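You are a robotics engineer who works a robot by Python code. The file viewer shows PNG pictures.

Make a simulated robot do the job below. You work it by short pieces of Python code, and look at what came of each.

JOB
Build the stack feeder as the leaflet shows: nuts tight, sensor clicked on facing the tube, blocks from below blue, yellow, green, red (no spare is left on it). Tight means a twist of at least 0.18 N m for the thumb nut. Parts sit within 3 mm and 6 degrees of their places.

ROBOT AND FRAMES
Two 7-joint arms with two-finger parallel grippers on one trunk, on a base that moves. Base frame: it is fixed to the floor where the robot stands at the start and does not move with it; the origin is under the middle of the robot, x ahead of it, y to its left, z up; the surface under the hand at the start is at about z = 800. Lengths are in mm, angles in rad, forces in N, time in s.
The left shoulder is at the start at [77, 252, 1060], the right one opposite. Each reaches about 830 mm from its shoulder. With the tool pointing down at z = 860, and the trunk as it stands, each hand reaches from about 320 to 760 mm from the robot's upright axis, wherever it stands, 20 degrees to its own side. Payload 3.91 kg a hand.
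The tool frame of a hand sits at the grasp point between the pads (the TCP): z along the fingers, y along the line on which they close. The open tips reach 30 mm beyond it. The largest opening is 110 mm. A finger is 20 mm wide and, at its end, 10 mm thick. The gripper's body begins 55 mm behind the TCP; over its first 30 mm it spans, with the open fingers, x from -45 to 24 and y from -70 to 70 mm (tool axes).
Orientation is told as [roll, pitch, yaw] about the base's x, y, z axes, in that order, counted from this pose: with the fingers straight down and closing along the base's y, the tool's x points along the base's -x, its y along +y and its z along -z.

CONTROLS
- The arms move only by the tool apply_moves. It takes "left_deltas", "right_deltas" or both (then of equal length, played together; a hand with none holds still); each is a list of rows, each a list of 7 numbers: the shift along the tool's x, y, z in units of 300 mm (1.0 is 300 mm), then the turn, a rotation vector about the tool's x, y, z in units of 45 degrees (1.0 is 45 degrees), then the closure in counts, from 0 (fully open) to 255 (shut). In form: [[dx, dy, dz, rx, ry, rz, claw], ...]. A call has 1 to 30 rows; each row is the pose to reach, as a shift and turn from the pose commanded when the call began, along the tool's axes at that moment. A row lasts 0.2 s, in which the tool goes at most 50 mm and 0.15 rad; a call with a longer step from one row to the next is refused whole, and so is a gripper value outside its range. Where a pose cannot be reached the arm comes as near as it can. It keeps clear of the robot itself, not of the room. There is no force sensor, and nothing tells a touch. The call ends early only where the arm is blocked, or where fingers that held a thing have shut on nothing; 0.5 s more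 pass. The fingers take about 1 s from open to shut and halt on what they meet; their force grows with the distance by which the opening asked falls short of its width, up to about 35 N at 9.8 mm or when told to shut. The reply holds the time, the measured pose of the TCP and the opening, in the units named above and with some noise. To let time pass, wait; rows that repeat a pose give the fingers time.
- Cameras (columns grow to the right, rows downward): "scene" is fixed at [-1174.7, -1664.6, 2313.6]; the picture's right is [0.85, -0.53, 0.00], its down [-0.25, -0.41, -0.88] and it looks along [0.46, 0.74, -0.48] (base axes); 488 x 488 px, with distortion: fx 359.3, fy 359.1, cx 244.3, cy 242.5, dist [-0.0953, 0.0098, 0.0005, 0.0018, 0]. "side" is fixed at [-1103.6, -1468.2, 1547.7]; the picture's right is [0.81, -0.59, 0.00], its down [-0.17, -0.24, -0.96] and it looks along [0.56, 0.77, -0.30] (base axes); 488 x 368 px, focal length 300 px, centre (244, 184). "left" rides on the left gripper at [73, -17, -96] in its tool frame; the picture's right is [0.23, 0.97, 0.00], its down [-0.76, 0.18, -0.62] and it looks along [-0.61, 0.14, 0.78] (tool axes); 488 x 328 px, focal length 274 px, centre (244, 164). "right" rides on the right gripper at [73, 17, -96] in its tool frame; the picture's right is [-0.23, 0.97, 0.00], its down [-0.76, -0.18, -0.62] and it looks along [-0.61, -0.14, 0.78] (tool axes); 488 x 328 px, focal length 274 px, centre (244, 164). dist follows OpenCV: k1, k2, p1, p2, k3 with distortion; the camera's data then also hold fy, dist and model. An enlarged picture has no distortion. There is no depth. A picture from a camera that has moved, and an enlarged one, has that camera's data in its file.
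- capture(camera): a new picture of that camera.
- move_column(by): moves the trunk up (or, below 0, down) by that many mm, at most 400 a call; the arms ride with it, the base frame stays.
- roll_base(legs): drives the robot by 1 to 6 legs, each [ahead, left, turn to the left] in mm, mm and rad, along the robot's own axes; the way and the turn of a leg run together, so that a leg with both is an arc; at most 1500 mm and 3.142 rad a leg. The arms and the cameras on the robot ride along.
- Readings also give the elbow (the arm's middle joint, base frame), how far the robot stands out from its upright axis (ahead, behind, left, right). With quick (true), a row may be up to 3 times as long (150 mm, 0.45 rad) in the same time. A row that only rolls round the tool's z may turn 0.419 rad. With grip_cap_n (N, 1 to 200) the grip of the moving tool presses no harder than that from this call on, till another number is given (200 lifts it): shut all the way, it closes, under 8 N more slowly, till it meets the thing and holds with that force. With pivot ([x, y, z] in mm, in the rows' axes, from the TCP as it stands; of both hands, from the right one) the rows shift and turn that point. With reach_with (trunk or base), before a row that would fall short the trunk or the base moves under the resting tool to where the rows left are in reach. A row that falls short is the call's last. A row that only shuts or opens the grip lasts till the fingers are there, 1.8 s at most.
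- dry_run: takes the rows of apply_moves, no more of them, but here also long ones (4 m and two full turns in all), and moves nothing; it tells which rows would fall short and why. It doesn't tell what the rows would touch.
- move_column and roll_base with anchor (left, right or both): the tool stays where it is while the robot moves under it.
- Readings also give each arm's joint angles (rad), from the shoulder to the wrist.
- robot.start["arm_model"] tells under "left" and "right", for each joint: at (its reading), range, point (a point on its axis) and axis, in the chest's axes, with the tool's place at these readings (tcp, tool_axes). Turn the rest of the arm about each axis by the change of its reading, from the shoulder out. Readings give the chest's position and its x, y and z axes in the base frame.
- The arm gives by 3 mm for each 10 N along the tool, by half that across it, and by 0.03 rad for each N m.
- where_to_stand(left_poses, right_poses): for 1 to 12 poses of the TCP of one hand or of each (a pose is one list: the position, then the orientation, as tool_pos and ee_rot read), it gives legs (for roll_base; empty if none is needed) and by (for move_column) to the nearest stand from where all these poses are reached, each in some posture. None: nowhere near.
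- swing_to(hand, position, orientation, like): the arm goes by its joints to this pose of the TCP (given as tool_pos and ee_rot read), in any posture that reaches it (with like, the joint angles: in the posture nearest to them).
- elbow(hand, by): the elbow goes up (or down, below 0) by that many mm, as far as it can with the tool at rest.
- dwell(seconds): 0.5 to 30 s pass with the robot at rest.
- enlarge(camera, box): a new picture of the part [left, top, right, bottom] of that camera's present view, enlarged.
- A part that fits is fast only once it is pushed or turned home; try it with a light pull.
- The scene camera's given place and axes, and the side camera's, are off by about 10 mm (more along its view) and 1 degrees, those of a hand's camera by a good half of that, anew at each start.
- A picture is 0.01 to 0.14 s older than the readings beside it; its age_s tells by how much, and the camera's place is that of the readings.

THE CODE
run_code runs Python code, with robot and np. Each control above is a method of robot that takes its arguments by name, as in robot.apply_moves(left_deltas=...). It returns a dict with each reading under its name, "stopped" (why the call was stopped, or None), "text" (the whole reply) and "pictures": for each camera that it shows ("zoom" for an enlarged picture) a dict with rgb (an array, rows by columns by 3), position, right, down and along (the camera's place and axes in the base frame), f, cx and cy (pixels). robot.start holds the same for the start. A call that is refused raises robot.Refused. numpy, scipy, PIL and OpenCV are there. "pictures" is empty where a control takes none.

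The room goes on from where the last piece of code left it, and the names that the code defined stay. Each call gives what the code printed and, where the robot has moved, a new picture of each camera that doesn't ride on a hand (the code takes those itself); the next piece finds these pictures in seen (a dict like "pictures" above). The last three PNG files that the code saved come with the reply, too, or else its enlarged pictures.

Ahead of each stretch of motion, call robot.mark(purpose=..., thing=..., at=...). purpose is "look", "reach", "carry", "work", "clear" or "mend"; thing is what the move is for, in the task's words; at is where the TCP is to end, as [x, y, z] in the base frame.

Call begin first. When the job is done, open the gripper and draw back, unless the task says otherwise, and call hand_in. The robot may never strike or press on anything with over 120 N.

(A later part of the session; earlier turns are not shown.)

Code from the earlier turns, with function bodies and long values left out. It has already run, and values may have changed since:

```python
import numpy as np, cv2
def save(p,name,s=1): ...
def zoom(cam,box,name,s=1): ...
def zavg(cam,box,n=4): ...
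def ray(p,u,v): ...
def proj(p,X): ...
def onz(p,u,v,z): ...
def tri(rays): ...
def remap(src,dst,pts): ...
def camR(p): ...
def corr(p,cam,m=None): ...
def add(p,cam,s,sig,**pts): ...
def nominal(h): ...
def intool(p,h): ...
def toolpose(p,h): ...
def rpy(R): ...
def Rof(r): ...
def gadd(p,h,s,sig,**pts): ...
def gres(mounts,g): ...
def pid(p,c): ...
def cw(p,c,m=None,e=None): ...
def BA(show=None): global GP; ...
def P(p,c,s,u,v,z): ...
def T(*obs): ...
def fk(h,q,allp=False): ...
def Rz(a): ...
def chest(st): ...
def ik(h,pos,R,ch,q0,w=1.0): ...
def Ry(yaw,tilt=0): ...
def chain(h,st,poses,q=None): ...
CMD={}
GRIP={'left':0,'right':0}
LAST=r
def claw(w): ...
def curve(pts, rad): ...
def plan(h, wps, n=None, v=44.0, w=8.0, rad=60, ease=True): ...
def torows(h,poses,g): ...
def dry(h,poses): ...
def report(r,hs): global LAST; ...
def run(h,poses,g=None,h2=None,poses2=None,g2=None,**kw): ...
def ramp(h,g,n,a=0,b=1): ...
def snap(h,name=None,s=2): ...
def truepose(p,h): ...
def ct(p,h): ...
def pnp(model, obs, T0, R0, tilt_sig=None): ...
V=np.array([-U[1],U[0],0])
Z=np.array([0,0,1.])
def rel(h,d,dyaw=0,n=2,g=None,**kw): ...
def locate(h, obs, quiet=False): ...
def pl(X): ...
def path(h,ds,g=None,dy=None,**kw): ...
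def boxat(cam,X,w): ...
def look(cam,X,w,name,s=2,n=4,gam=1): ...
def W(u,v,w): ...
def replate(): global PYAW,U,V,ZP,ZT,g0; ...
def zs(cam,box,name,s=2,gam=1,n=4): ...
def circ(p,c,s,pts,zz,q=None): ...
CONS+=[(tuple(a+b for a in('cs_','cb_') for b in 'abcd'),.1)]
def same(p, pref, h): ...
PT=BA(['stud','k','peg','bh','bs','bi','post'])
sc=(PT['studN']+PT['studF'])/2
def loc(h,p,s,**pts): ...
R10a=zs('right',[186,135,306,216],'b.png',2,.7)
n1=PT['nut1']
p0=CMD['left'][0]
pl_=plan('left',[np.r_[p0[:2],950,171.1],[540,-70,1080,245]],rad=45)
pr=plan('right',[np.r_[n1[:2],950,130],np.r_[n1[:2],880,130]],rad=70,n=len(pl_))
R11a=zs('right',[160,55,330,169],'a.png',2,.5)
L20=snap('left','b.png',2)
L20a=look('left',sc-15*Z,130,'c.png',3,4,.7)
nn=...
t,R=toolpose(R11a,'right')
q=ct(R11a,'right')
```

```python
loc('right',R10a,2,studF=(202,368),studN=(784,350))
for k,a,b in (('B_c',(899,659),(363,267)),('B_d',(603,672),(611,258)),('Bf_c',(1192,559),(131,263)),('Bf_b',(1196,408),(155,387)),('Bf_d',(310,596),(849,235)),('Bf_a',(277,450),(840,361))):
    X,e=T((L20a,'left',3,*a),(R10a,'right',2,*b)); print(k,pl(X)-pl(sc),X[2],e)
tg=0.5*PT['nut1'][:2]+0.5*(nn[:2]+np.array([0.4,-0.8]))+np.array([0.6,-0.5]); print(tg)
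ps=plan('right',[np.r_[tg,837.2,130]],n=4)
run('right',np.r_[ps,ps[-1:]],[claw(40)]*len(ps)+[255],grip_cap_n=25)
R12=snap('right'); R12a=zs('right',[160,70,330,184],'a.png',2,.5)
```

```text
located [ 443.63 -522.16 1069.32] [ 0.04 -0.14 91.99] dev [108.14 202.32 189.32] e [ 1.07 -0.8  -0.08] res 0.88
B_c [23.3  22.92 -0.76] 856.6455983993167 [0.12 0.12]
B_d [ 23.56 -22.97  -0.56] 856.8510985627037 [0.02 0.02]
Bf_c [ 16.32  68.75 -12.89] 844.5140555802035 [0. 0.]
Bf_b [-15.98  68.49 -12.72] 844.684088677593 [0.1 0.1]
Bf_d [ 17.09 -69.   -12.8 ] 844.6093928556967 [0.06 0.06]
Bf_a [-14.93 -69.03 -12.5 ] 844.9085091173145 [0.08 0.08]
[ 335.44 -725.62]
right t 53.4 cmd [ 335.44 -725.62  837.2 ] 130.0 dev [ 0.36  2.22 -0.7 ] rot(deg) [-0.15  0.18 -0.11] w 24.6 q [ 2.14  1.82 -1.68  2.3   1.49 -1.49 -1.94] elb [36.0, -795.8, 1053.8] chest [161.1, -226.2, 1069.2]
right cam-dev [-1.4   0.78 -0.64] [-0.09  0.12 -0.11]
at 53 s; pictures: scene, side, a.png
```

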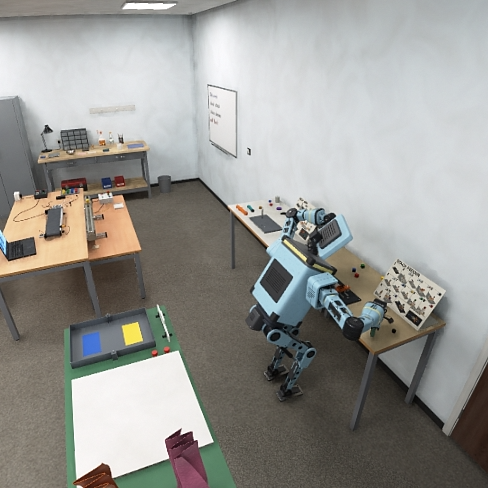

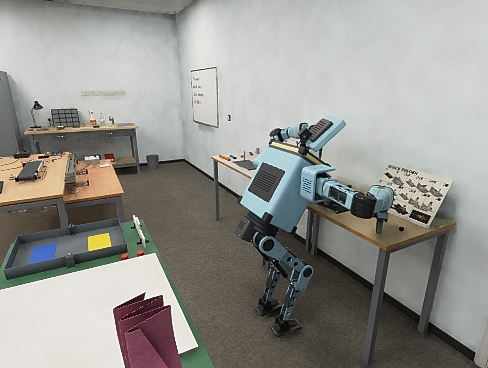

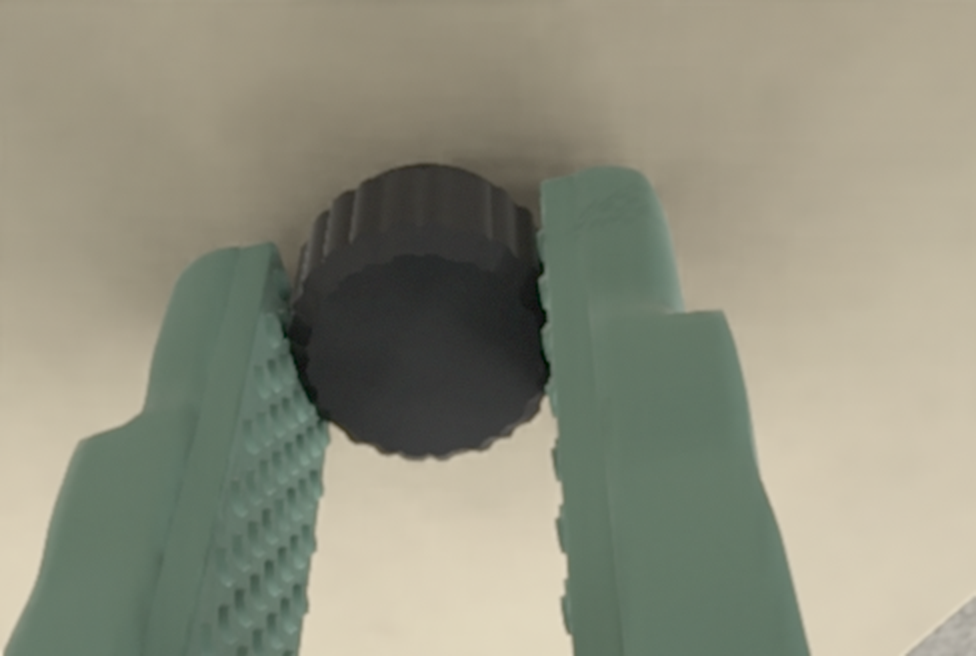

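```python
for k,uv in dict(B_a=(574,460),B_b=(889,448),B_c=(899,659),B_d=(603,672),Bi_a=(610,483),Bi_b=(855,471),Bi_c=(865,637),Bi_d=(635,648)).items(): PT[k]=P(L20a,'left',3,*uv,856.6)
for k,uv in dict(Bf_a=(277,450),Bf_b=(1196,408),Bf_c=(1192,559),Bf_d=(310,596)).items(): PT[k]=P(L20a,'left',3,*uv,844.5)
nt=circ(None,None,2,[(312,345),(318,310),(342,280),(372,263),(400,256),(430,255),(465,263),(500,281),(525,312),(537,350),(533,390),(510,423),(478,445),(420,454),(365,439),(335,412),(318,380)],18.6,ct(R12a,'right'))
Y0=245; sN=PT['studN']; tg=sN-Ry(Y0)@np.r_[nt[:2],0]
robot.mark(purpose='carry',thing='thumb nut',at=[float(sN[0]),float(sN[1]),895])
p0=CMD['right'][0]
ps=plan('right',[np.r_[p0[:2],930,138],np.r_[tg[:2],930,Y0],np.r_[tg[:2],903,Y0]],rad=40); ps=np.r_[ps,[np.r_[tg[:2],899,Y0]]]; print(len(ps)); dry('right',ps)
run('right',ps)
R13=snap('right','c.png',2); R13a=zs('right',[130,50,400,232],'a.png',3,.6)
L21a=look('left',sN+25*V,100,'b.png',3,4,.6)
```

```text
circle [ 0.39 -0.23 10.66] res 0.39
18
right hand would fall short: row 8, 9, 10, 11 (row 8: joint 4 at its end (1 is at the shoulder); short by 22.0 mm and 0.087 rad; another posture of the arm reaches the last pose; with reach_with the robot looks for a place from which the rows are in reach)
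right t 55.5 cmd [ 419.95 -309.14  899.  ] 245.0 dev [ -50.75 -264.36   33.7 ] rot(deg) [ -0.21   0.23 -67.9 ] w 24.6 q [ 2.23  1.4  -1.4   2.51  1.8  -1.71 -2.11] elb [175.0, -810.6, 1071.7] chest [160.8, -226.5, 1069.0]
right cam-dev [ -53.62 -265.15   31.49] [  0.03   0.09 -68.07]
at 55 s; pictures: scene, side, c.png, a.png, b.png
```

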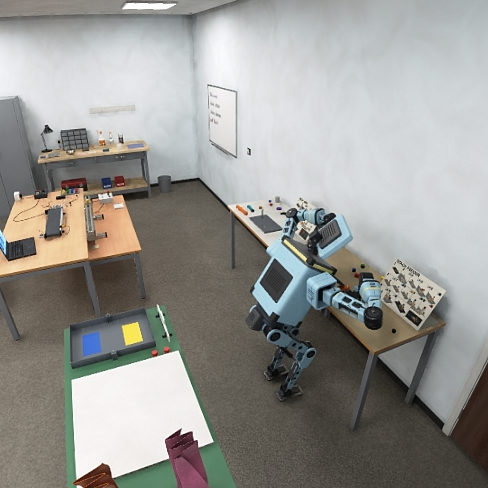

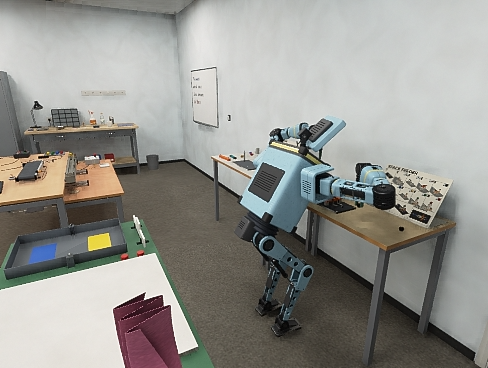

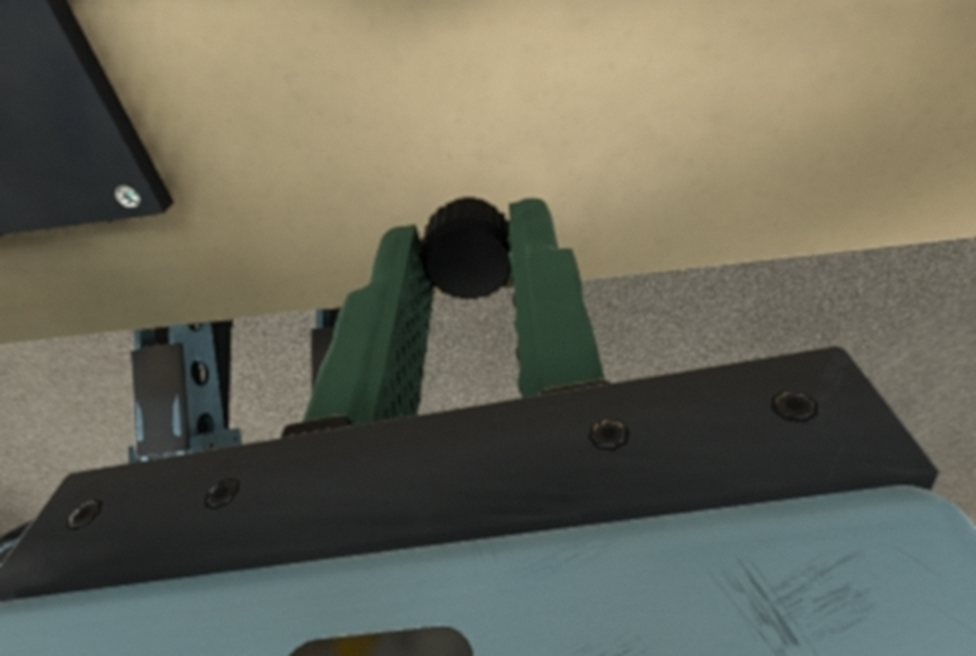

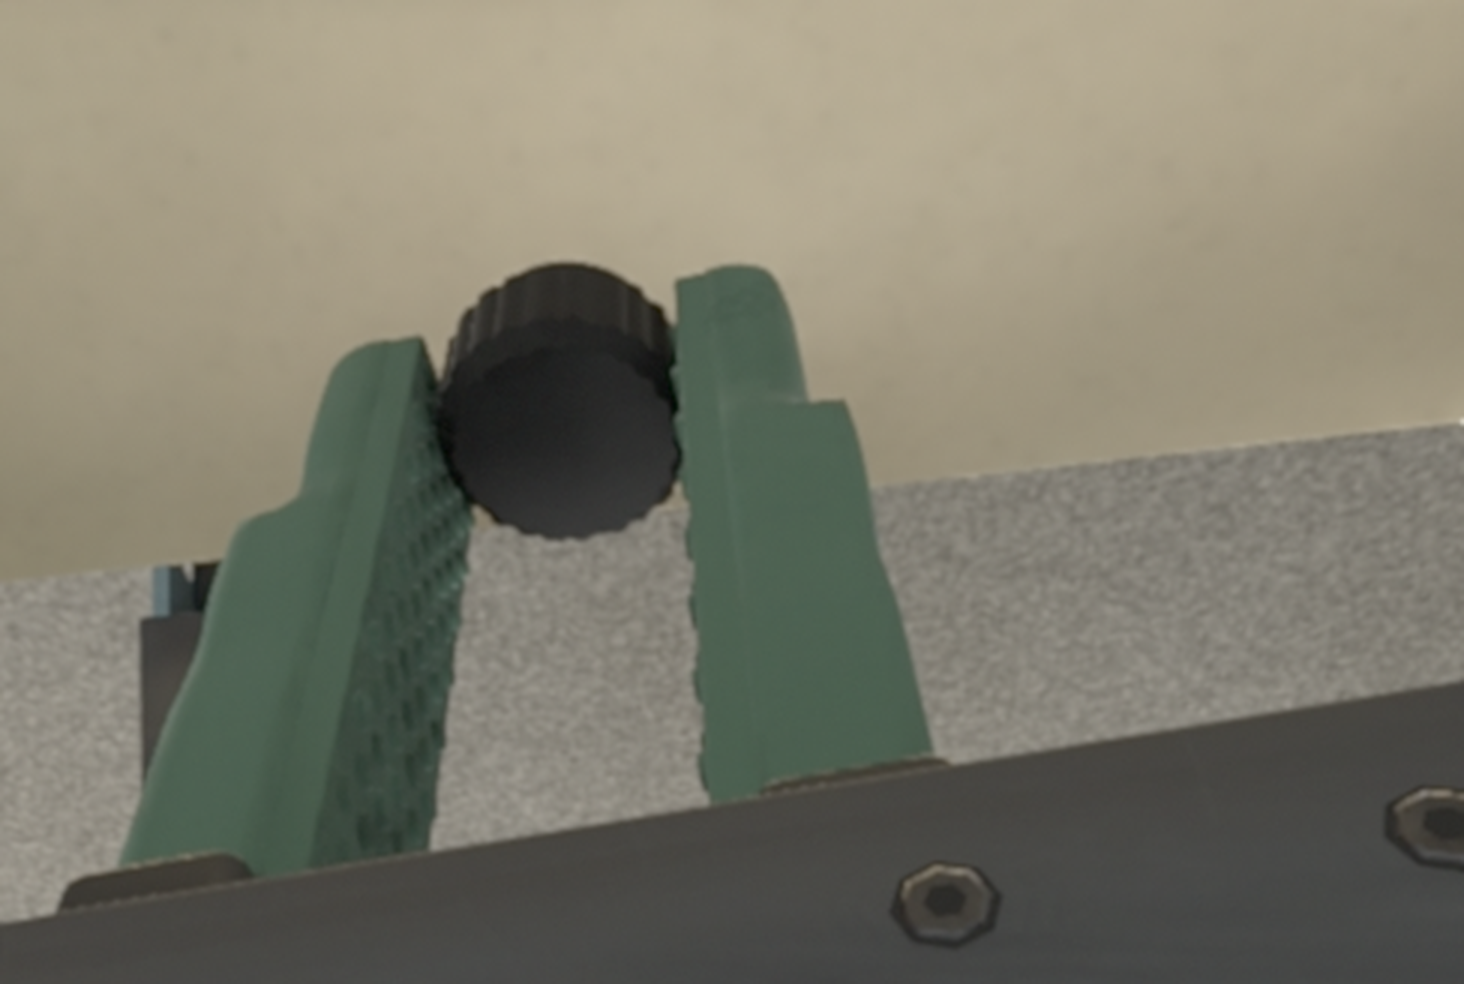

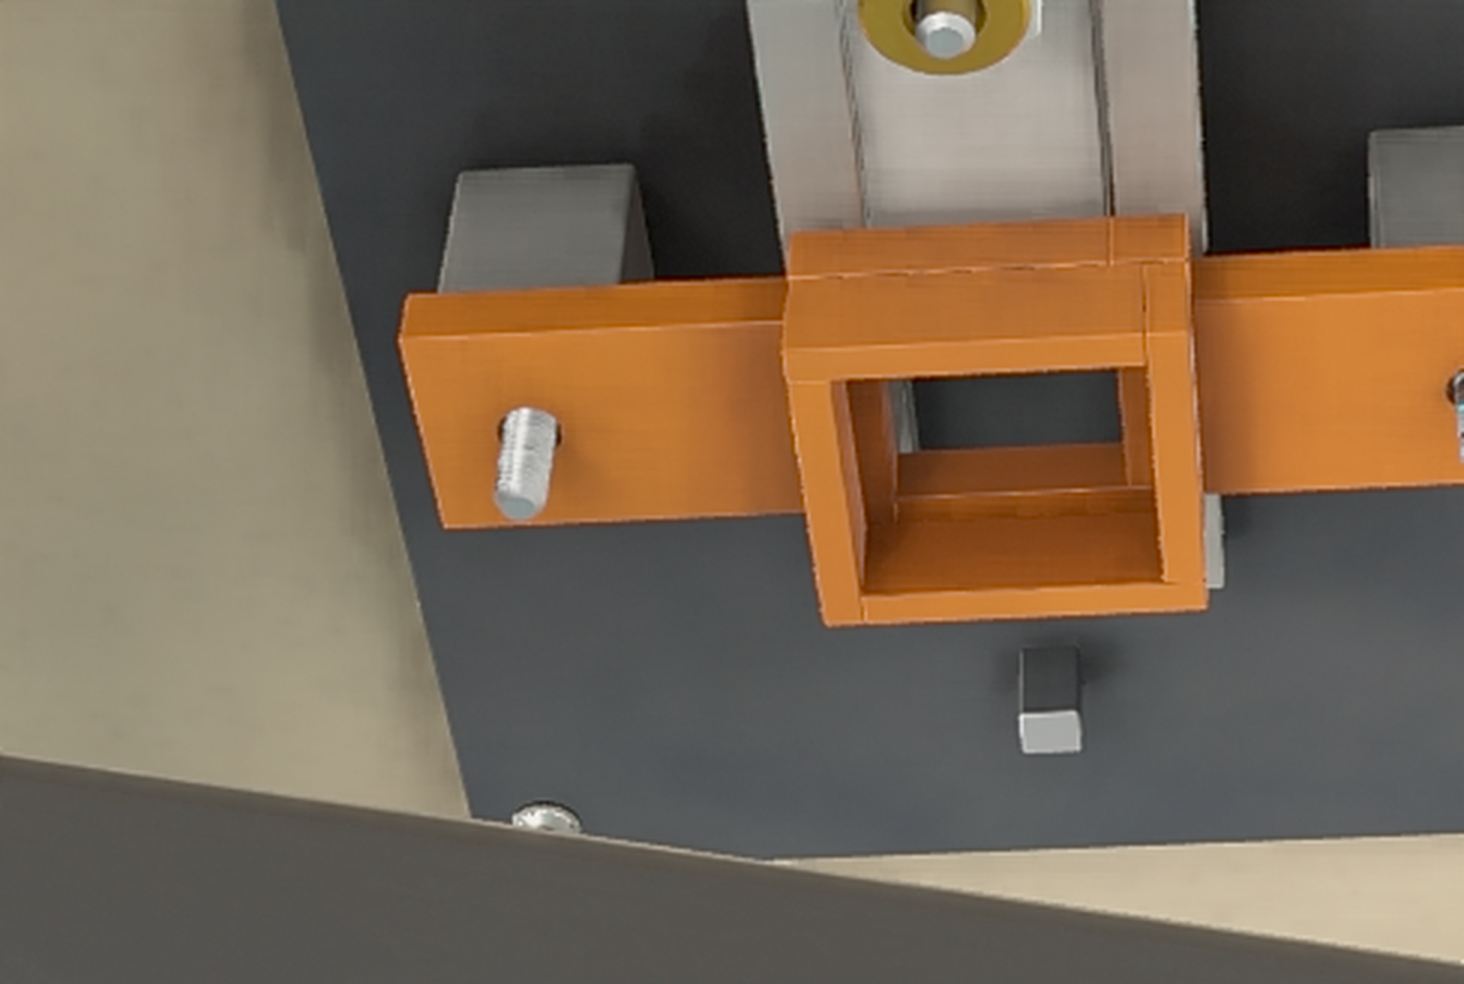

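```python
print(LAST['text']); print(ps[5:10]); print([k for k in LAST if k not in robot.start])
```

```text
time_s: 55.5
left_tool_pos: [537.8, -69.2, 1082.4]
left_ee_rot: [0.002, -0.001, -2.005]
left_grip_width: 90.7
left_joint angles: [2.751, 0.845, -1.621, 1.998, -1.026, 1.766, 2.485]
left_elbow: [447.0, 216.5, 1195.4]
right_tool_pos: [369.2, -573.5, 932.7]
right_ee_rot: [0.001, -0.005, 3.091]
right_grip_width: 24.6
right_joint angles: [2.234, 1.396, -1.4, 2.51, 1.799, -1.714, -2.11]
right_elbow: [175.0, -810.6, 1071.7]
right hand out of reach, approached as far as the arm can: row 8 (row 8: joint 4 at its end (1 is at the shoulder); short by 19.0 mm and 0.087 rad)
right joints allow a turn about the tool's z of: [5.061, -0.873]
trunk travel left (down, up): [-320.0, 194.0]
robot x, y, heading: [99.5, -214.8, -0.153]
stands out: [471.0, 313.0, 546.0, 641.0]
chest position: [160.8, -226.5, 1069.0]
chest axes: [[0.8335, -0.1284, -0.5373], [0.1525, 0.9883, 0.0003], [0.531, -0.0821, 0.8434]]
[[ 357.82 -615.31  930.    166.34]
 [ 363.93 -585.23  930.    174.07]
 [ 370.03 -555.16  930.    181.79]
 [ 376.13 -525.08  930.    189.52]
 [ 382.24 -495.    930.    197.25]]
['right hand out of reach, approached as far as the arm can', "right joints allow a turn about the tool's z of"]
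at 55 s; pictures: none, as the robot has not moved
```

```python
CMD['right']=[np.array([366.22,-573.95,930.]),176.97]
_run=run
def run(h,poses,g=None,h2=None,poses2=None,g2=None,check=True,**kw):
    if check:
        n=max(len(poses),len(poses2) if h2 else 0); pad=lambda ps:np.r_[np.array(ps,float),np.repeat(np.array(ps,float)[-1:],n-len(ps),0)][:30]
        a={h+'_deltas':torows(h,pad(poses),GRIP[h])}
        if h2: a[h2+'_deltas']=torows(h2,pad(poses2),GRIP[h2])
        tx=robot.dry_run(**a)['text']
        if tx.strip()!='every row is in reach': raise RuntimeError(tx)
    r=_run(h,poses,g,h2,poses2,g2,**kw)
    ex=[k for k in r if k not in robot.start]
    if ex: print('EXTRA',{k:r[k] for k in ex})
    if any('out of reach' in k for k in ex): raise RuntimeError('short')
    return r
ps=plan('right',[[430,-520,930,197],[440,-400,930,225],np.r_[tg[:2],930,Y0],np.r_[tg[:2],903,Y0]],rad=60); ps=np.r_[ps,[np.r_[tg[:2],899,Y0]]]; print(len(ps))
run('right',ps)
R13=snap('right'); R13a=zs('right',[60,20,400,248],'a.png',3,.6)
L21a=look('left',sN+25*V,100,'b.png',3,4,.6)
```

```text
11
right t 58.1 cmd [ 419.95 -309.14  899.  ] 245.0 dev [ 2.15 -1.06  0.1 ] rot(deg) [ 0.03 -0.08 -0.34] w 24.6 q [ 2.2   0.37 -1.52  2.25  1.66 -1.59 -2.54] elb [443.3, -618.9, 1079.9] chest [161.6, -225.8, 1069.2]
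EXTRA {"right joints allow a turn about the tool's z of": [5.585, -0.349]}
right cam-dev [1.63 0.13 0.39] [ 0.16 -0.19 -0.37]
at 58 s; pictures: scene, side, a.png, b.png
```

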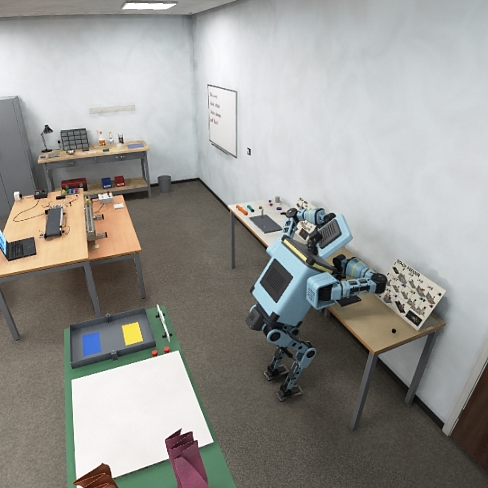

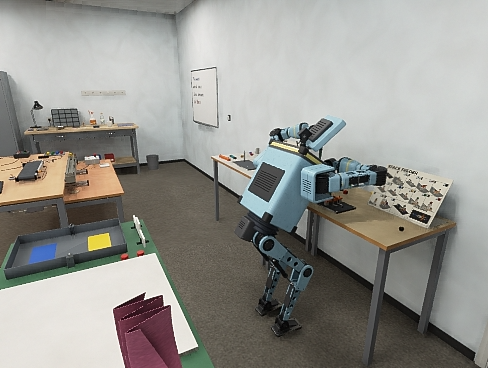

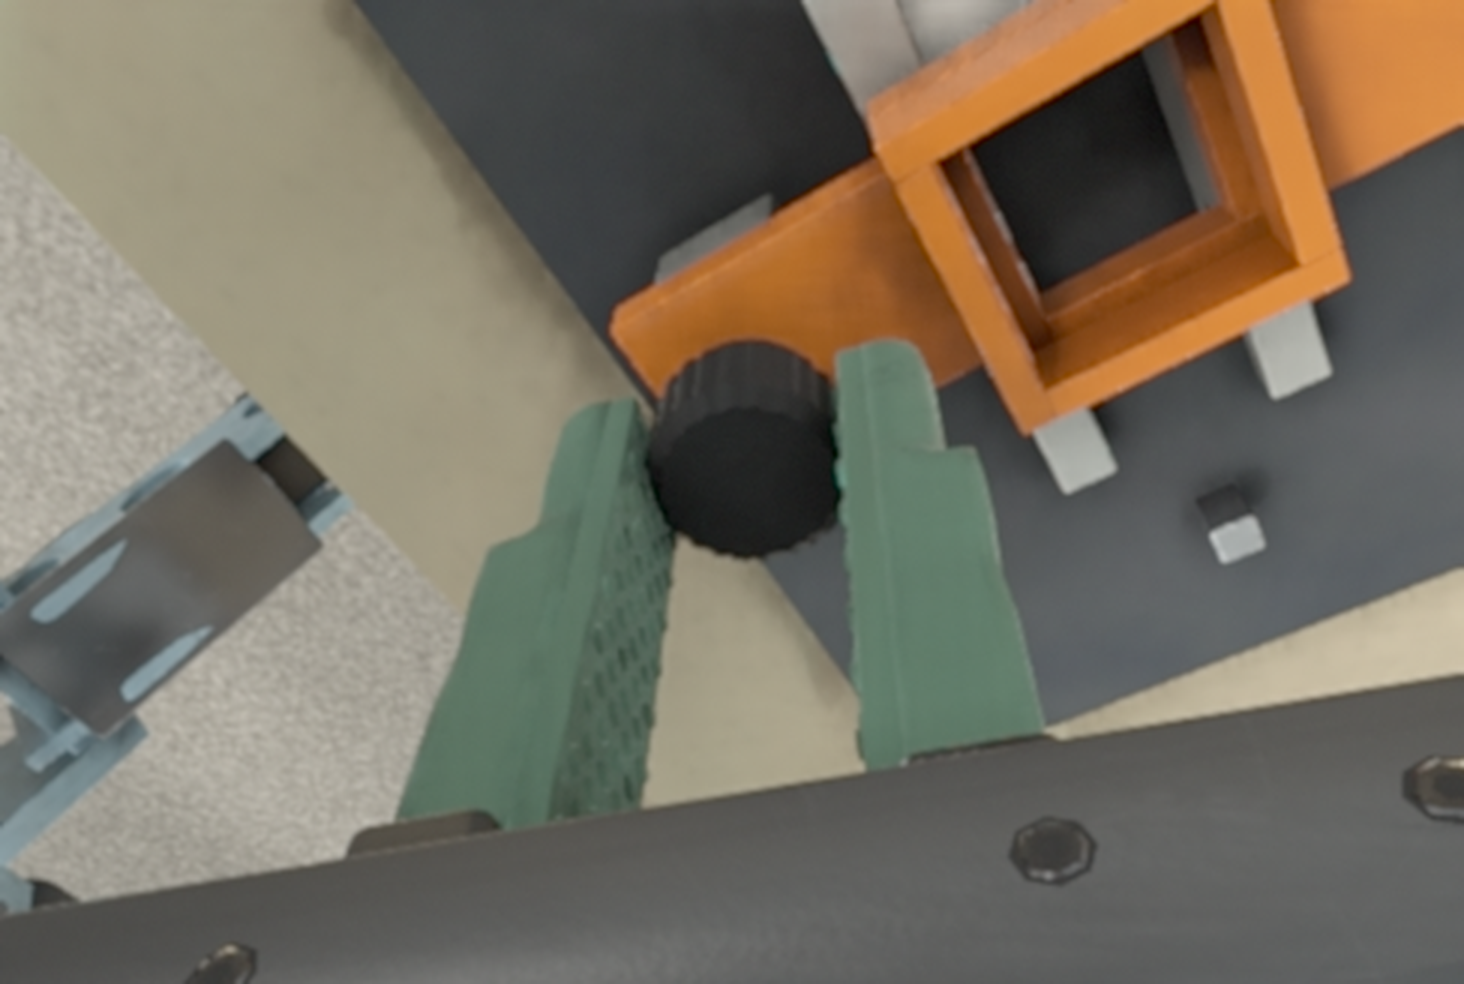

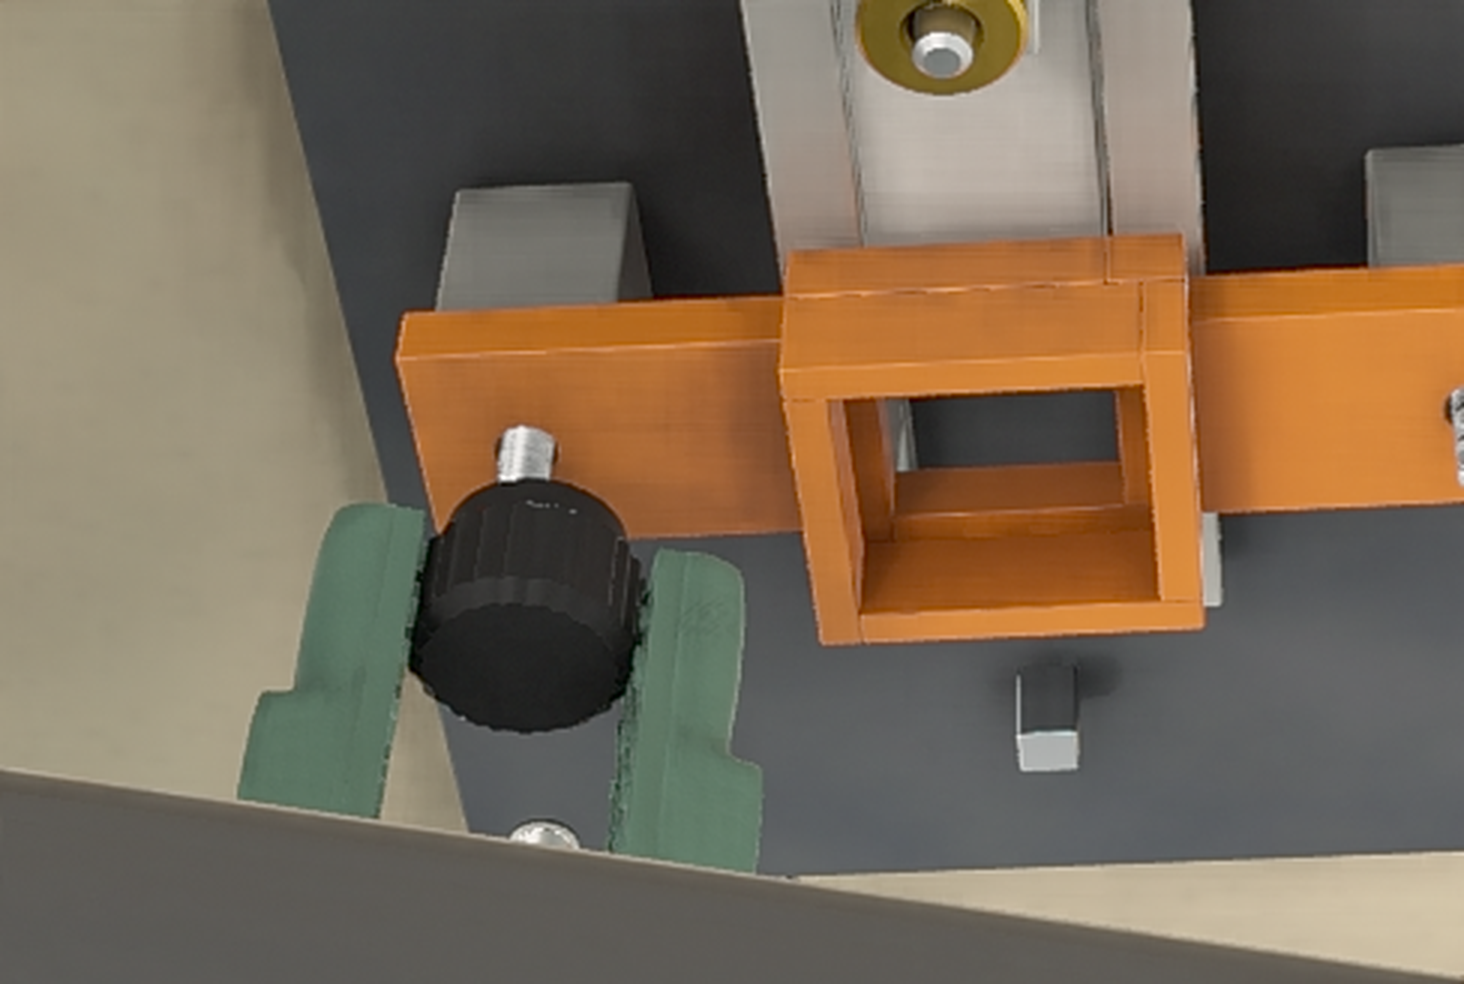

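```python
t,R=loc('right',R13a,3,Bf_a=(610,329),B_c=(1353,278),B_d=(1026,437),Bi_a=(941,161),Bi_b=(1216,8),Bi_c=(1302,267),Bi_d=(1047,391),lNo=(1066,496),lNi=(1119,470),lFi=(1275,402),lFo=(1334,373),peg=(1237,540))
loc('left',L21a,3,Bf_a=(396,359),B_a=(780,371),B_b=(1191,350),B_c=(1204,627),B_d=(822,645),Bi_a=(827,400),Bi_b=(1143,384),Bi_c=(1160,599),Bi_d=(861,613),peg=(1047,750))
X=t+R@nt; print('from right',X-sN,'bottom',t+R@(nt+19.3*Z)-sN)
print('from left',P(L21a,'left',3,526,667,X[2])-sN)
```

```text
located [ 422.83 -308.37  899.12] [   0.09    0.24 -115.29] dev [2.88 0.77 0.12] e [ 1.25  0.64 -0.27] res 4.05
located [ 538.9   -69.01 1080.57] [   0.08    0.   -114.93] dev [-1.1   0.99  0.57] e [ 0.69  0.81 -1.02] res 1.89
from right [ 2.94  0.83 23.11] bottom [3.   0.89 3.81]
from left [ 4.13  0.36 23.11]
at 58 s; pictures: none, as the robot has not moved
```

```python
add(L20a,'left',3,.6,studN=(369,577),studF=(1116,546),peg=(779,755),sD=(1191,800),giN=(593,20),giF=(806,11),B_a=(574,460),B_b=(889,448),B_c=(899,659),B_d=(603,672),Bi_a=(610,483),Bi_b=(855,471),Bi_c=(865,637),Bi_d=(635,648),Bf_a=(277,450),Bf_b=(1196,408),Bf_c=(1192,559),Bf_d=(310,596))
add(L20,'left',2,.6,sA=(339,111),sB=(567,98),post=(453,163))
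add(R13a,'right',3,.6,Bf_a=(610,329),B_c=(1353,278),B_d=(1026,437),Bi_a=(941,161),Bi_b=(1216,8),Bi_c=(1302,267),Bi_d=(1047,391),lNo=(1066,496),lNi=(1119,470),lFi=(1275,402),lFo=(1334,373),peg=(1237,540))
CONS+=[(tuple(a+b for a in('B_','Bi_') for b in 'abcd'),.1),(tuple('Bf_'+b for b in 'abcd'),.1)]
PT.update(BA(['B','stud','peg','l'])); replate(); sN=PT['studN']; sF=PT['studF']; sc=(sN+sF)/2
t,R=truepose(R13a,'right'); X=t+R@nt; print('from right',X-sN)
e=(X-sN)[:2]*.6+np.array([4.1,.36])*.4
path('right',[np.r_[-e*.95,-0.5],np.r_[-e*.95,-1.5],np.r_[-e*.95,-2.3]])
R14a=zs('right',[60,20,400,248],'a.png',3,.6); snap('right')
LB=boxat('left',sN+25*V,100); L22a=zs('left',LB,'b.png',3,.6)
```

```text
outlier scene nut2 [ 0.85 -2.69]
  outlier left bi_a [0.57 2.63]
left [ 0.05 -2.16 -4.72] [-0.73 -0.24  0.24]
right [ 5.13  3.57 -9.43] [-0.02 -0.07  0.19]
side [-2.7  5.6 -0. ] [-0.48  0.23  0.16]
scene [-2.94  3.3  -7.48] [ 0.17  0.41 -0.05]
GP [  9.68  55.39  30.04  23.08  25.07  45.74 -63.17   9.53  69.42   1.51]
left [ 359.4  -12.  1224.4] [-0.02 -0.74 -0.52] [0.32 1.53 0.81]
left [ 454.9 -284.2 1223.2] [-0.91  0.46  0.19] [ 0.13 -0.39 -0.83]
left [ 481.1 -170.5  998.9] [ 0.15  0.56 -0.89] [-0.33  0.5  -0.59]
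left [ 481.9 -173.5  964.1] [-0.75 -0.02  0.07] [-0.34  0.22  0.37]
left [ 555.4    3.5 1176.9] [-1.11 -0.15  0.1 ] [ 0.16  0.34 -1.08]
left [759.1 -61.1 997.2] [-0.02  0.35  0.34] [-0.06 -0.01 -0.12]
left [ 771.  -307.6  981.7] [ 0.79 -0.5  -0.33] [-0.15 -0.13 -0.03]
left [ 771.  -127.7 1145.9] [-0.73 -0.52 -0.51] [-1.33  0.47  0.82]
right [ 339.  -391.4 1159.3] [0.73 0.7  0.36] [ 1.34 -0.45 -1.24]
right [ 360.9 -769.3 1010.9] [ 0.83  0.16 -0.05] [ 0.48  0.06 -0.76]
right [ 377.4 -653.8 1158.6] [ 0.08 -0.46  0.67] [-0.27 -0.15  0.19]
right [ 428.9 -596.9 1164.8] [ 0.   -0.32  0.98] [ 0.25 -0.04  0.01]
right [ 467.9 -250.6  995.7] [ 1.05  0.49 -0.35] [ 0.24 -0.26  0.5 ]
B_c [ 494.28 -344.2   856.35] [0.3  0.59 0.77]
B_d [ 448.62 -337.72  856.34] [0.34 0.59 0.77]
Bf_a [ 409.54 -291.28  845.87] [0.47 0.6  1.01]
Bi_a [ 460.44 -298.15  856.36] [0.32 0.5  0.77]
Bi_b [ 494.98 -303.63  856.31] [0.29 0.5  0.77]
Bi_c [ 489.83 -338.55  856.34] [0.3  0.58 0.77]
Bi_d [ 454.77 -333.36  856.35] [0.33 0.58 0.77]
lFi [ 479.88 -380.96  818.28] [0.25 0.28 0.54]
lFo [ 489.97 -382.48  818.25] [0.25 0.28 0.54]
lNi [ 451.49 -376.59  818.25] [0.28 0.3  0.55]
lNo [ 441.31 -375.12  818.28] [0.28 0.3  0.55]
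peg [ 462.07 -401.42  822.08] [0.27 0.28 0.57]
studF [ 530.5  -326.    857.43] [0.25 0.25 0.53]
studN [ 419.84 -308.77  857.47] [0.26 0.26 0.53]
rms 0.6058962304291365
plate yaw -98.86620751129533 -98.84846656798798
810.7660464421352 798.7504047192824
from right [ 2.81  0.75 22.97]
right t 59.2 cmd [ 416.79 -309.71  896.7 ] 245.0 dev [ 1.21 -1.39  1.5 ] rot(deg) [ 0.08 -0.23  0.06] w 24.6 q [ 2.19  0.37 -1.52  2.27  1.66 -1.59 -2.54] elb [439.6, -616.2, 1079.6] chest [161.6, -225.9, 1069.2]
EXTRA {"right joints allow a turn about the tool's z of": [5.585, -0.349]}
right cam-dev [-0.53  0.58  0.3 ] [ 0.1  -0.12  0.03]
at 59 s; pictures: scene, side, a.png, b.png
```

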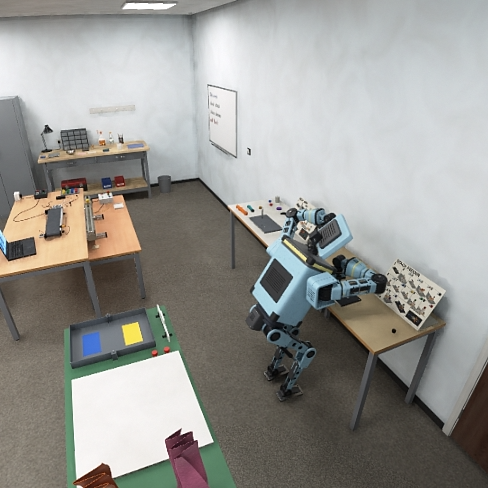

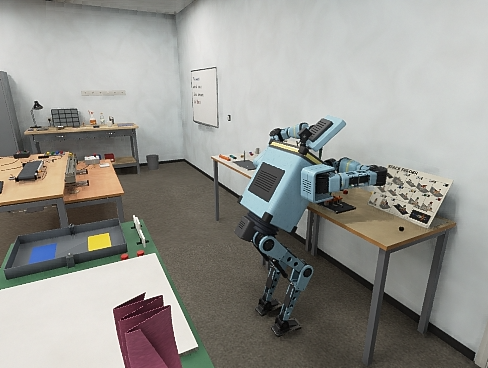

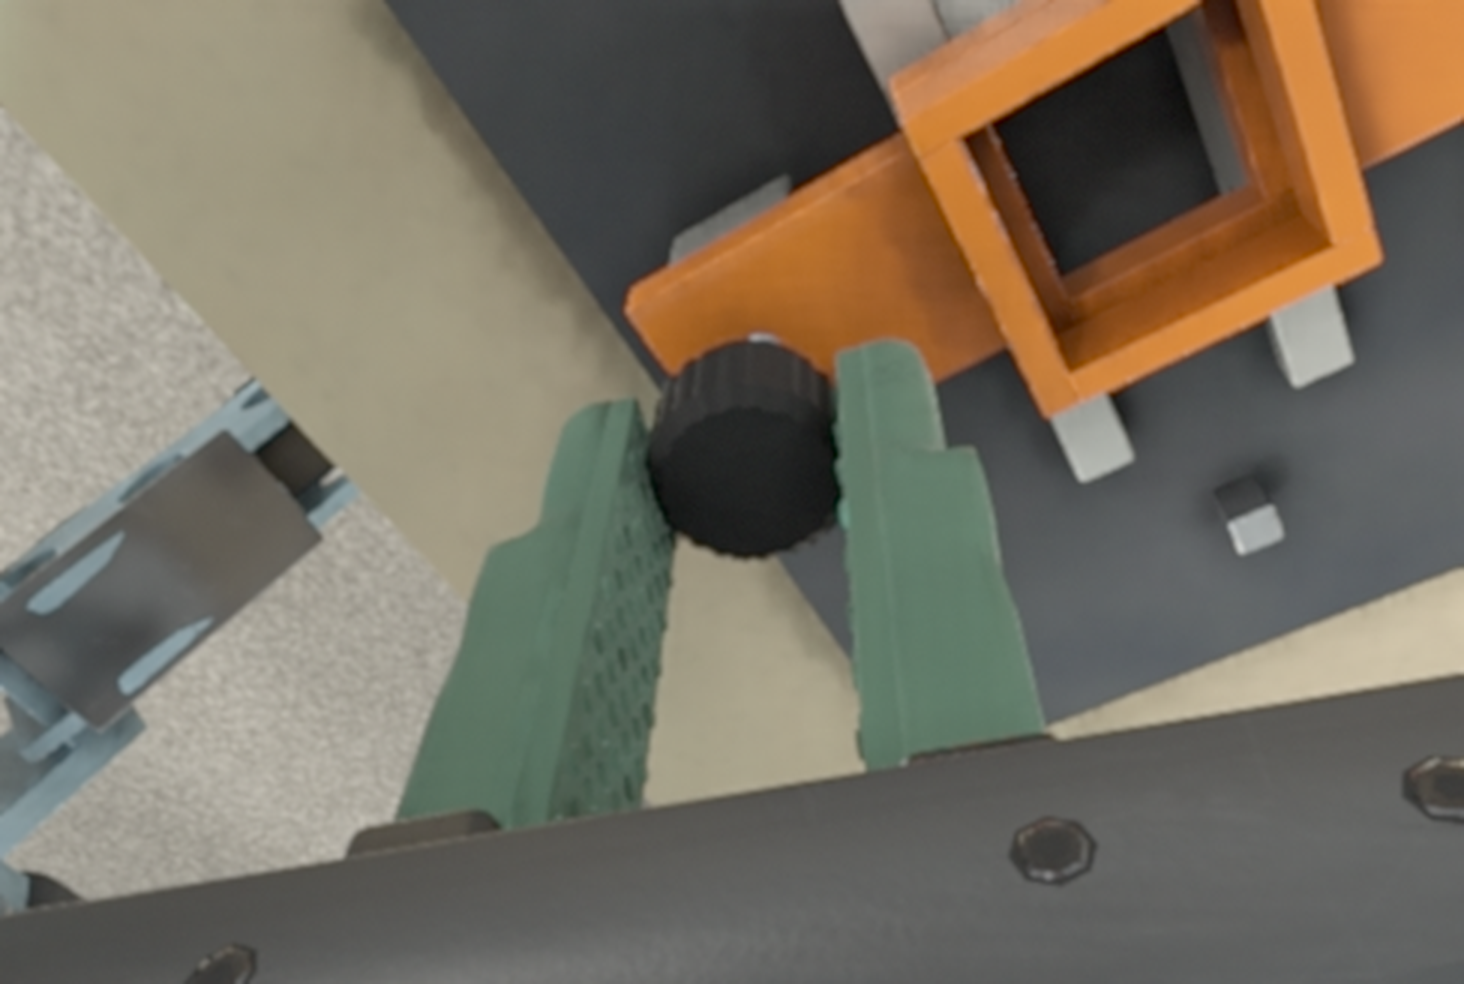

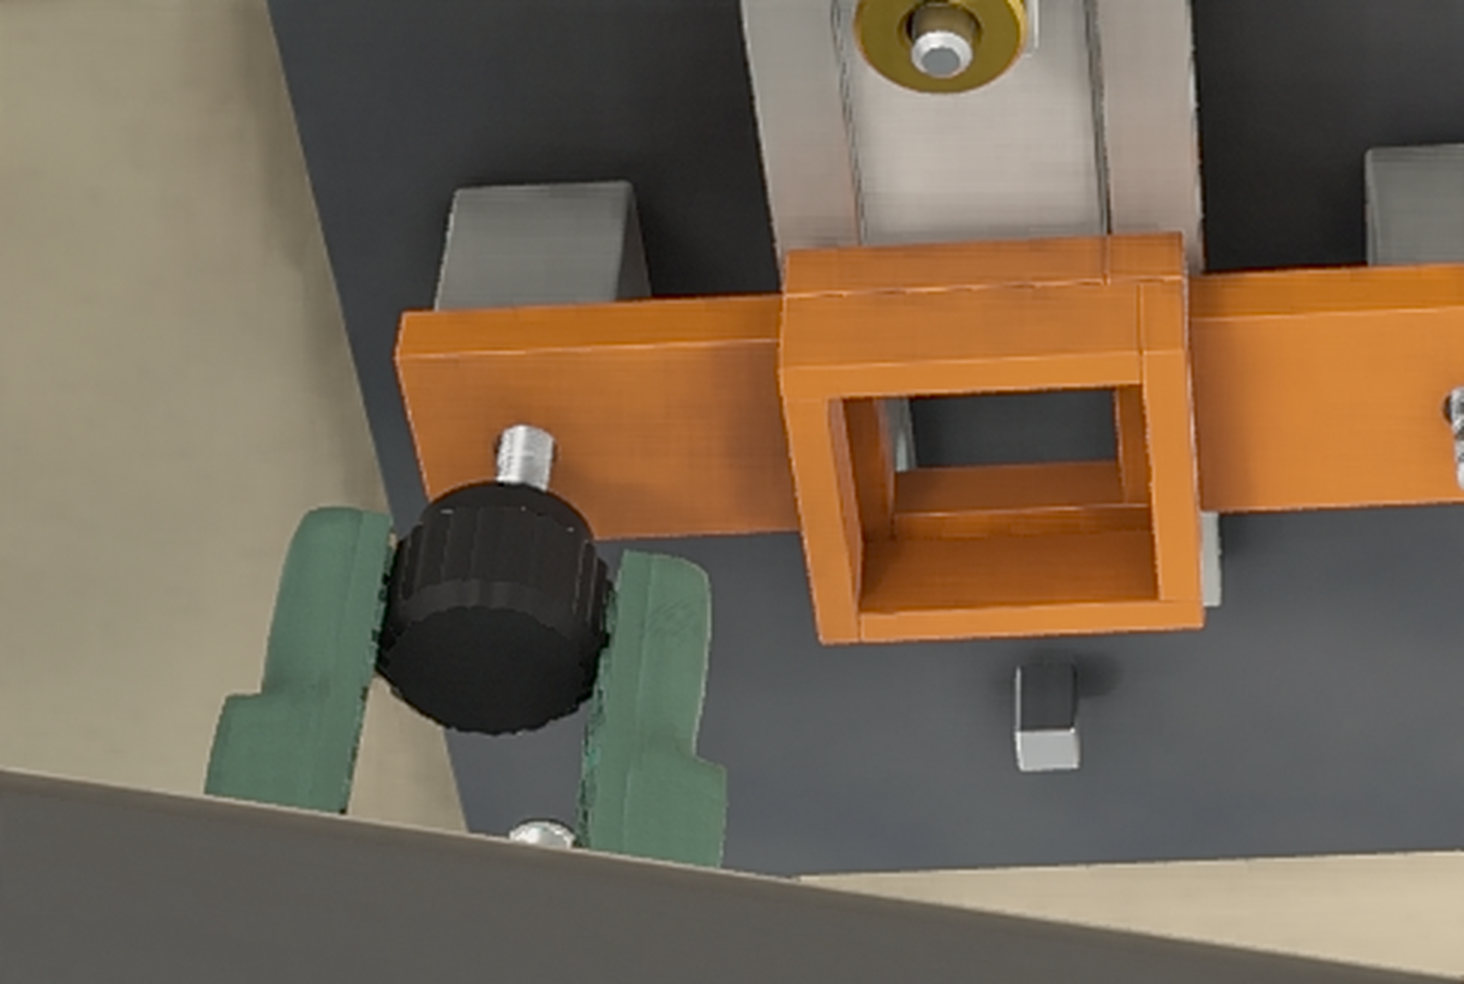

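```python
def gray(p): return cv2.GaussianBlur(np.float32((np.array(p['rgb'],float)/255)**.6),(0,0),.6)
def track(pa,pb,s,pts,rad=7,sr=22):
    A,B=gray(pa),gray(pb); out={}
    for k,(u,v) in pts.items():
        c=(u/s-.5,v/s-.5); tp=cv2.getRectSubPix(A,(2*rad+1,)*2,c); win=cv2.getRectSubPix(B,(2*(rad+sr)+1,)*2,c)
        m=cv2.matchTemplate(win,tp,cv2.TM_CCOEFF_NORMED); j,i=np.unravel_index(m.argmax(),m.shape)
        if m.max()<.85 or min(i,j)==0 or max(i,j)==2*sr: continue
        du=i-sr+.5*(m[j,i-1]-m[j,i+1])/(m[j,i-1]-2*m[j,i]+m[j,i+1]); dv=j-sr+.5*(m[j-1,i]-m[j+1,i])/(m[j-1,i]-2*m[j,i]+m[j+1,i])
        out[k]=(u+du*s,v+dv*s)
    return out
pts=track(R13a,R14a,3,dict(Bf_a=(610,329),B_c=(1353,278),B_d=(1026,437),Bi_a=(941,161),Bi_c=(1302,267),Bi_d=(1047,391),lNo=(1066,496),lNi=(1119,470),lFi=(1275,402),lFo=(1334,373),peg=(1237,540))); print({k:np.round(v) for k,v in pts.items()})
t,R=loc('right',R14a,3,**pts)
loc('left',L22a,3,Bf_a=(395,358),B_c=(1203,626),B_d=(821,644),Bi_a=(826,399),Bi_b=(1142,383),Bi_c=(1159,598),Bi_d=(860,612),peg=(1046,749))
X=t+R@nt; print('from right',X-sN,'bottom',t+R@(nt+19.3*Z)-sN)
print('from left',P(L22a,'left',3,493,669,X[2])-sN, 'stud',P(L22a,'left',3,517,523,sN[2])-sN)
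```

```text
{'Bf_a': array([624., 310.]), 'B_c': array([1385.,  259.]), 'B_d': array([1045.,  421.]), 'Bi_a': array([966., 137.]), 'Bi_c': array([1334.,  247.]), 'Bi_d': array([1071.,  374.]), 'lNo': array([1082.,  485.]), 'lNi': array([1137.,  458.]), 'lFi': array([1296.,  390.]), 'lFo': array([1356.,  361.]), 'peg': array([1255.,  531.])}
located [ 418.44 -309.92  897.19] [   0.1     0.14 -114.96] dev [ 1.65 -0.21  0.49] e [ 2.17 -0.79  0.19] res 2.11
located [ 539.13  -68.95 1080.63] [   0.08   -0.02 -114.91] dev [-0.87  1.05  0.63] e [ 0.81  0.96 -0.96] res 3.04
from right [-1.4  -0.67 21.12] bottom [-1.35 -0.64  1.82]
from left [-0.4  -1.45 21.12] stud [ 0.34 -0.37  0.  ]
at 59 s; pictures: none, as the robot has not moved
```

```python
c=np.array([0.45,0.35,0])
path('right',[c-0.3*Z,c-1.5*Z,c-3.2*Z,c-5*Z])
R15a=zs('right',[60,20,400,248],'a.png',2,.6); snap('right')
L23a=zs('left',LB,'b.png',3,.6)
pts=track(R14a,R15a,3,pts); t,R=loc('right',R15a,3,**pts); print(len(pts),'bottom',t+R@(nt+19.3*Z)-sN)
```

```text
right t 60.2 cmd [ 417.24 -309.36  891.7 ] 245.0 dev [ 2.46 -1.34  1.1 ] rot(deg) [ 0.06 -0.28  0.06] w 24.6 q [ 2.19  0.37 -1.53  2.27  1.64 -1.59 -2.53] elb [444.1, -618.3, 1074.9] chest [161.8, -225.9, 1069.2]
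EXTRA {"right joints allow a turn about the tool's z of": [5.585, -0.349]}
right cam-dev [ 0.96 -0.94  0.99] [ 0.05 -0.19  0.13]
located [ 418.65 -309.56  892.73] [   0.16    0.13 -114.87] dev [ 1.41 -0.21  1.03] e [0.46 0.73 0.03] res 1.95
11 bottom [-1.1  -0.31 -2.64]
at 60 s; pictures: scene, side, a.png, b.png
```

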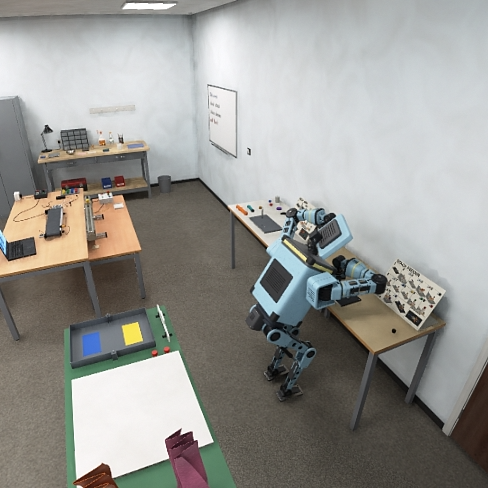

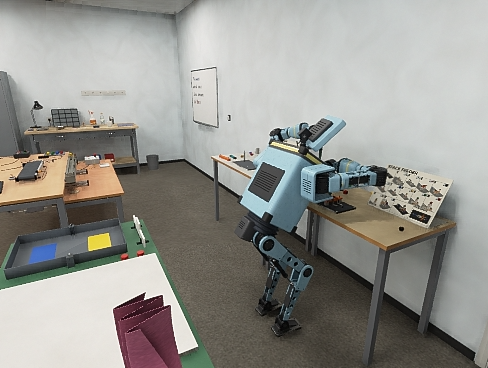

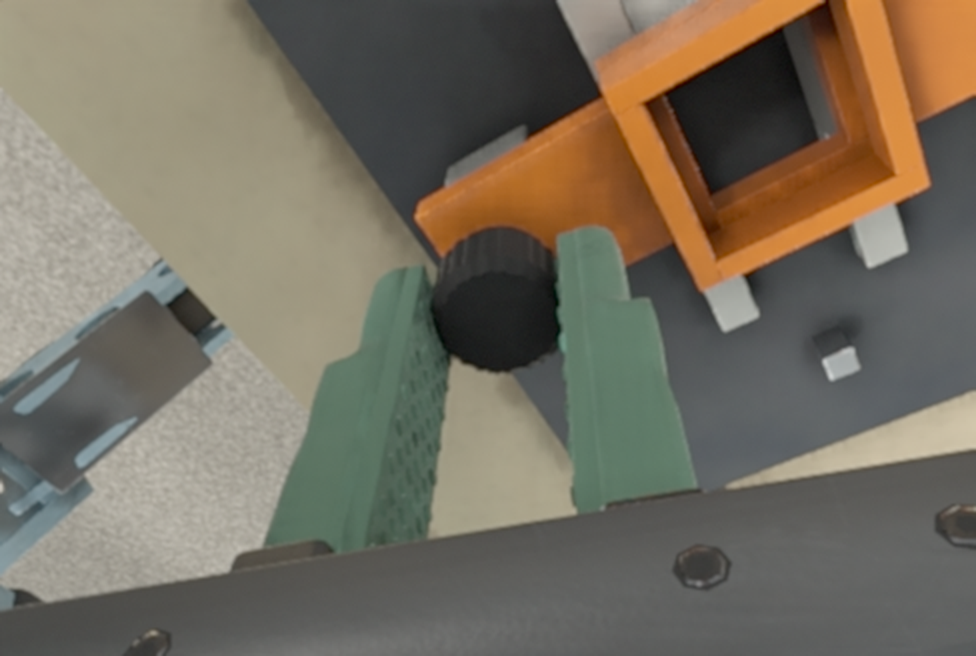

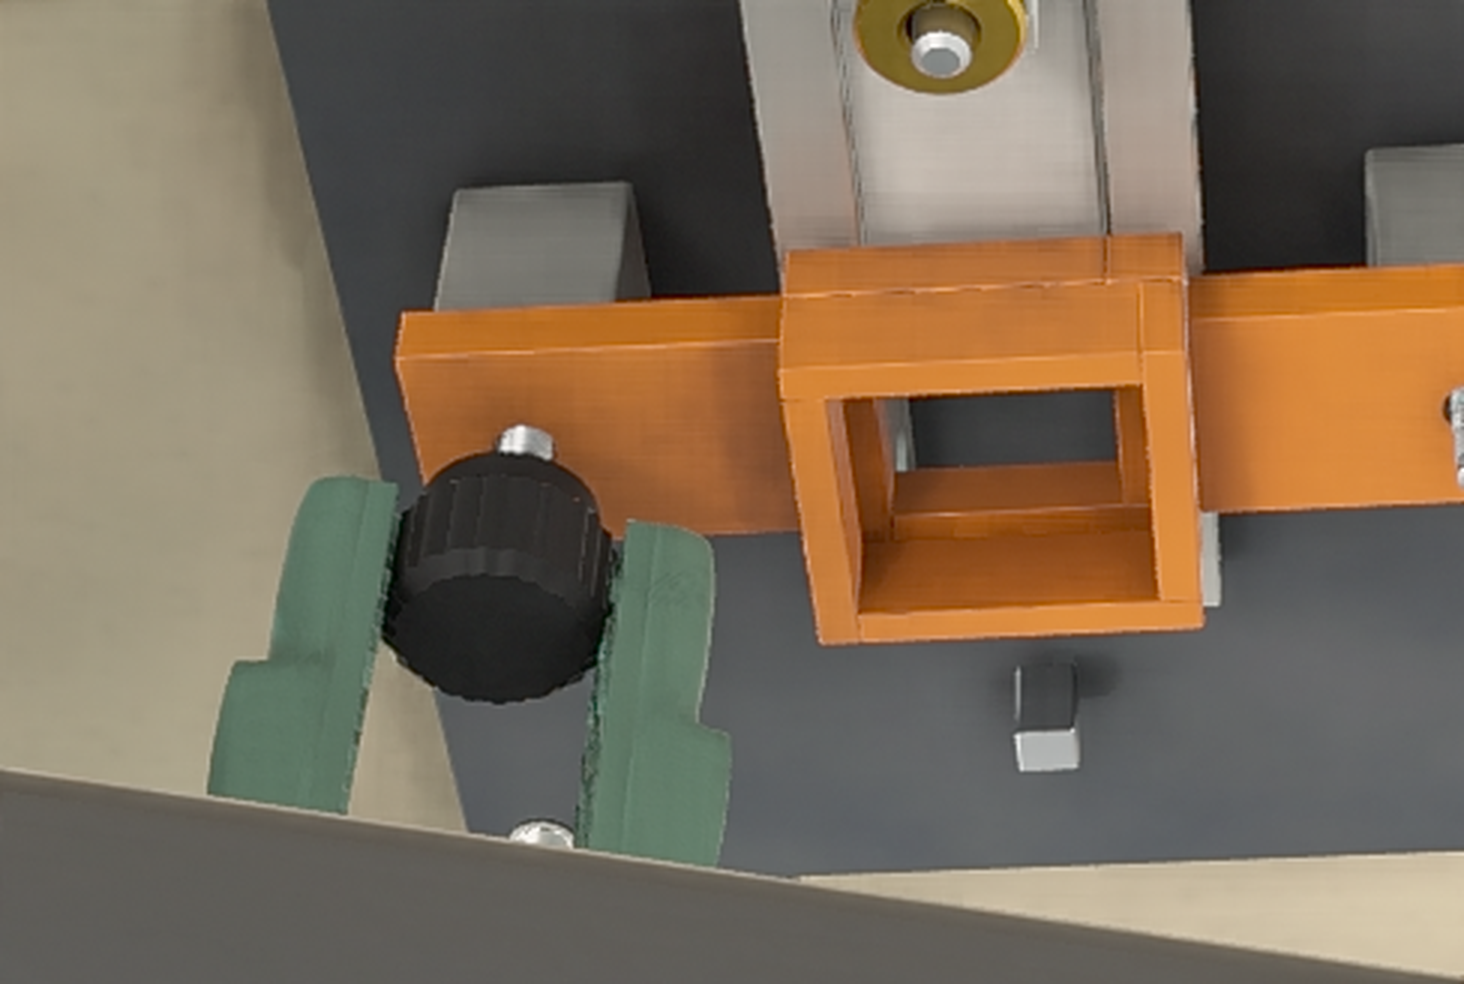

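```python
c=np.array([0.4,0.2,0])
path('right',[c-1.5*Z,c-3*Z])
R16a=zs('right',[60,20,400,248],'a.png',1,.6); snap('right')
pts=track(R15a,R16a,3,pts); t,R=loc('right',R16a,3,**pts); print(len(pts),'bottom',t+R@(nt+19.3*Z)-sN)
```

```text
right t 61.0 cmd [ 417.64 -309.16  888.7 ] 245.0 dev [1.46 0.06 1.6 ] rot(deg) [-0.08 -0.03  0.24] w 24.6 q [ 2.18  0.37 -1.54  2.26  1.64 -1.58 -2.53] elb [442.8, -616.3, 1075.3] chest [161.8, -226.1, 1069.2]
EXTRA {"right joints allow a turn about the tool's z of": [5.585, -0.349]}
right cam-dev [ 0.09 -0.02 -0.18] [-0.03 -0.02  0.06]
located [ 418.79 -309.32  889.73] [   0.05   -0.02 -114.89] dev [ 1.14 -0.16  1.03] e [ 1.05 -0.14  1.22] res 1.7
11 bottom [-1.07 -0.12 -5.64]
at 61 s; pictures: scene, side, a.png
```

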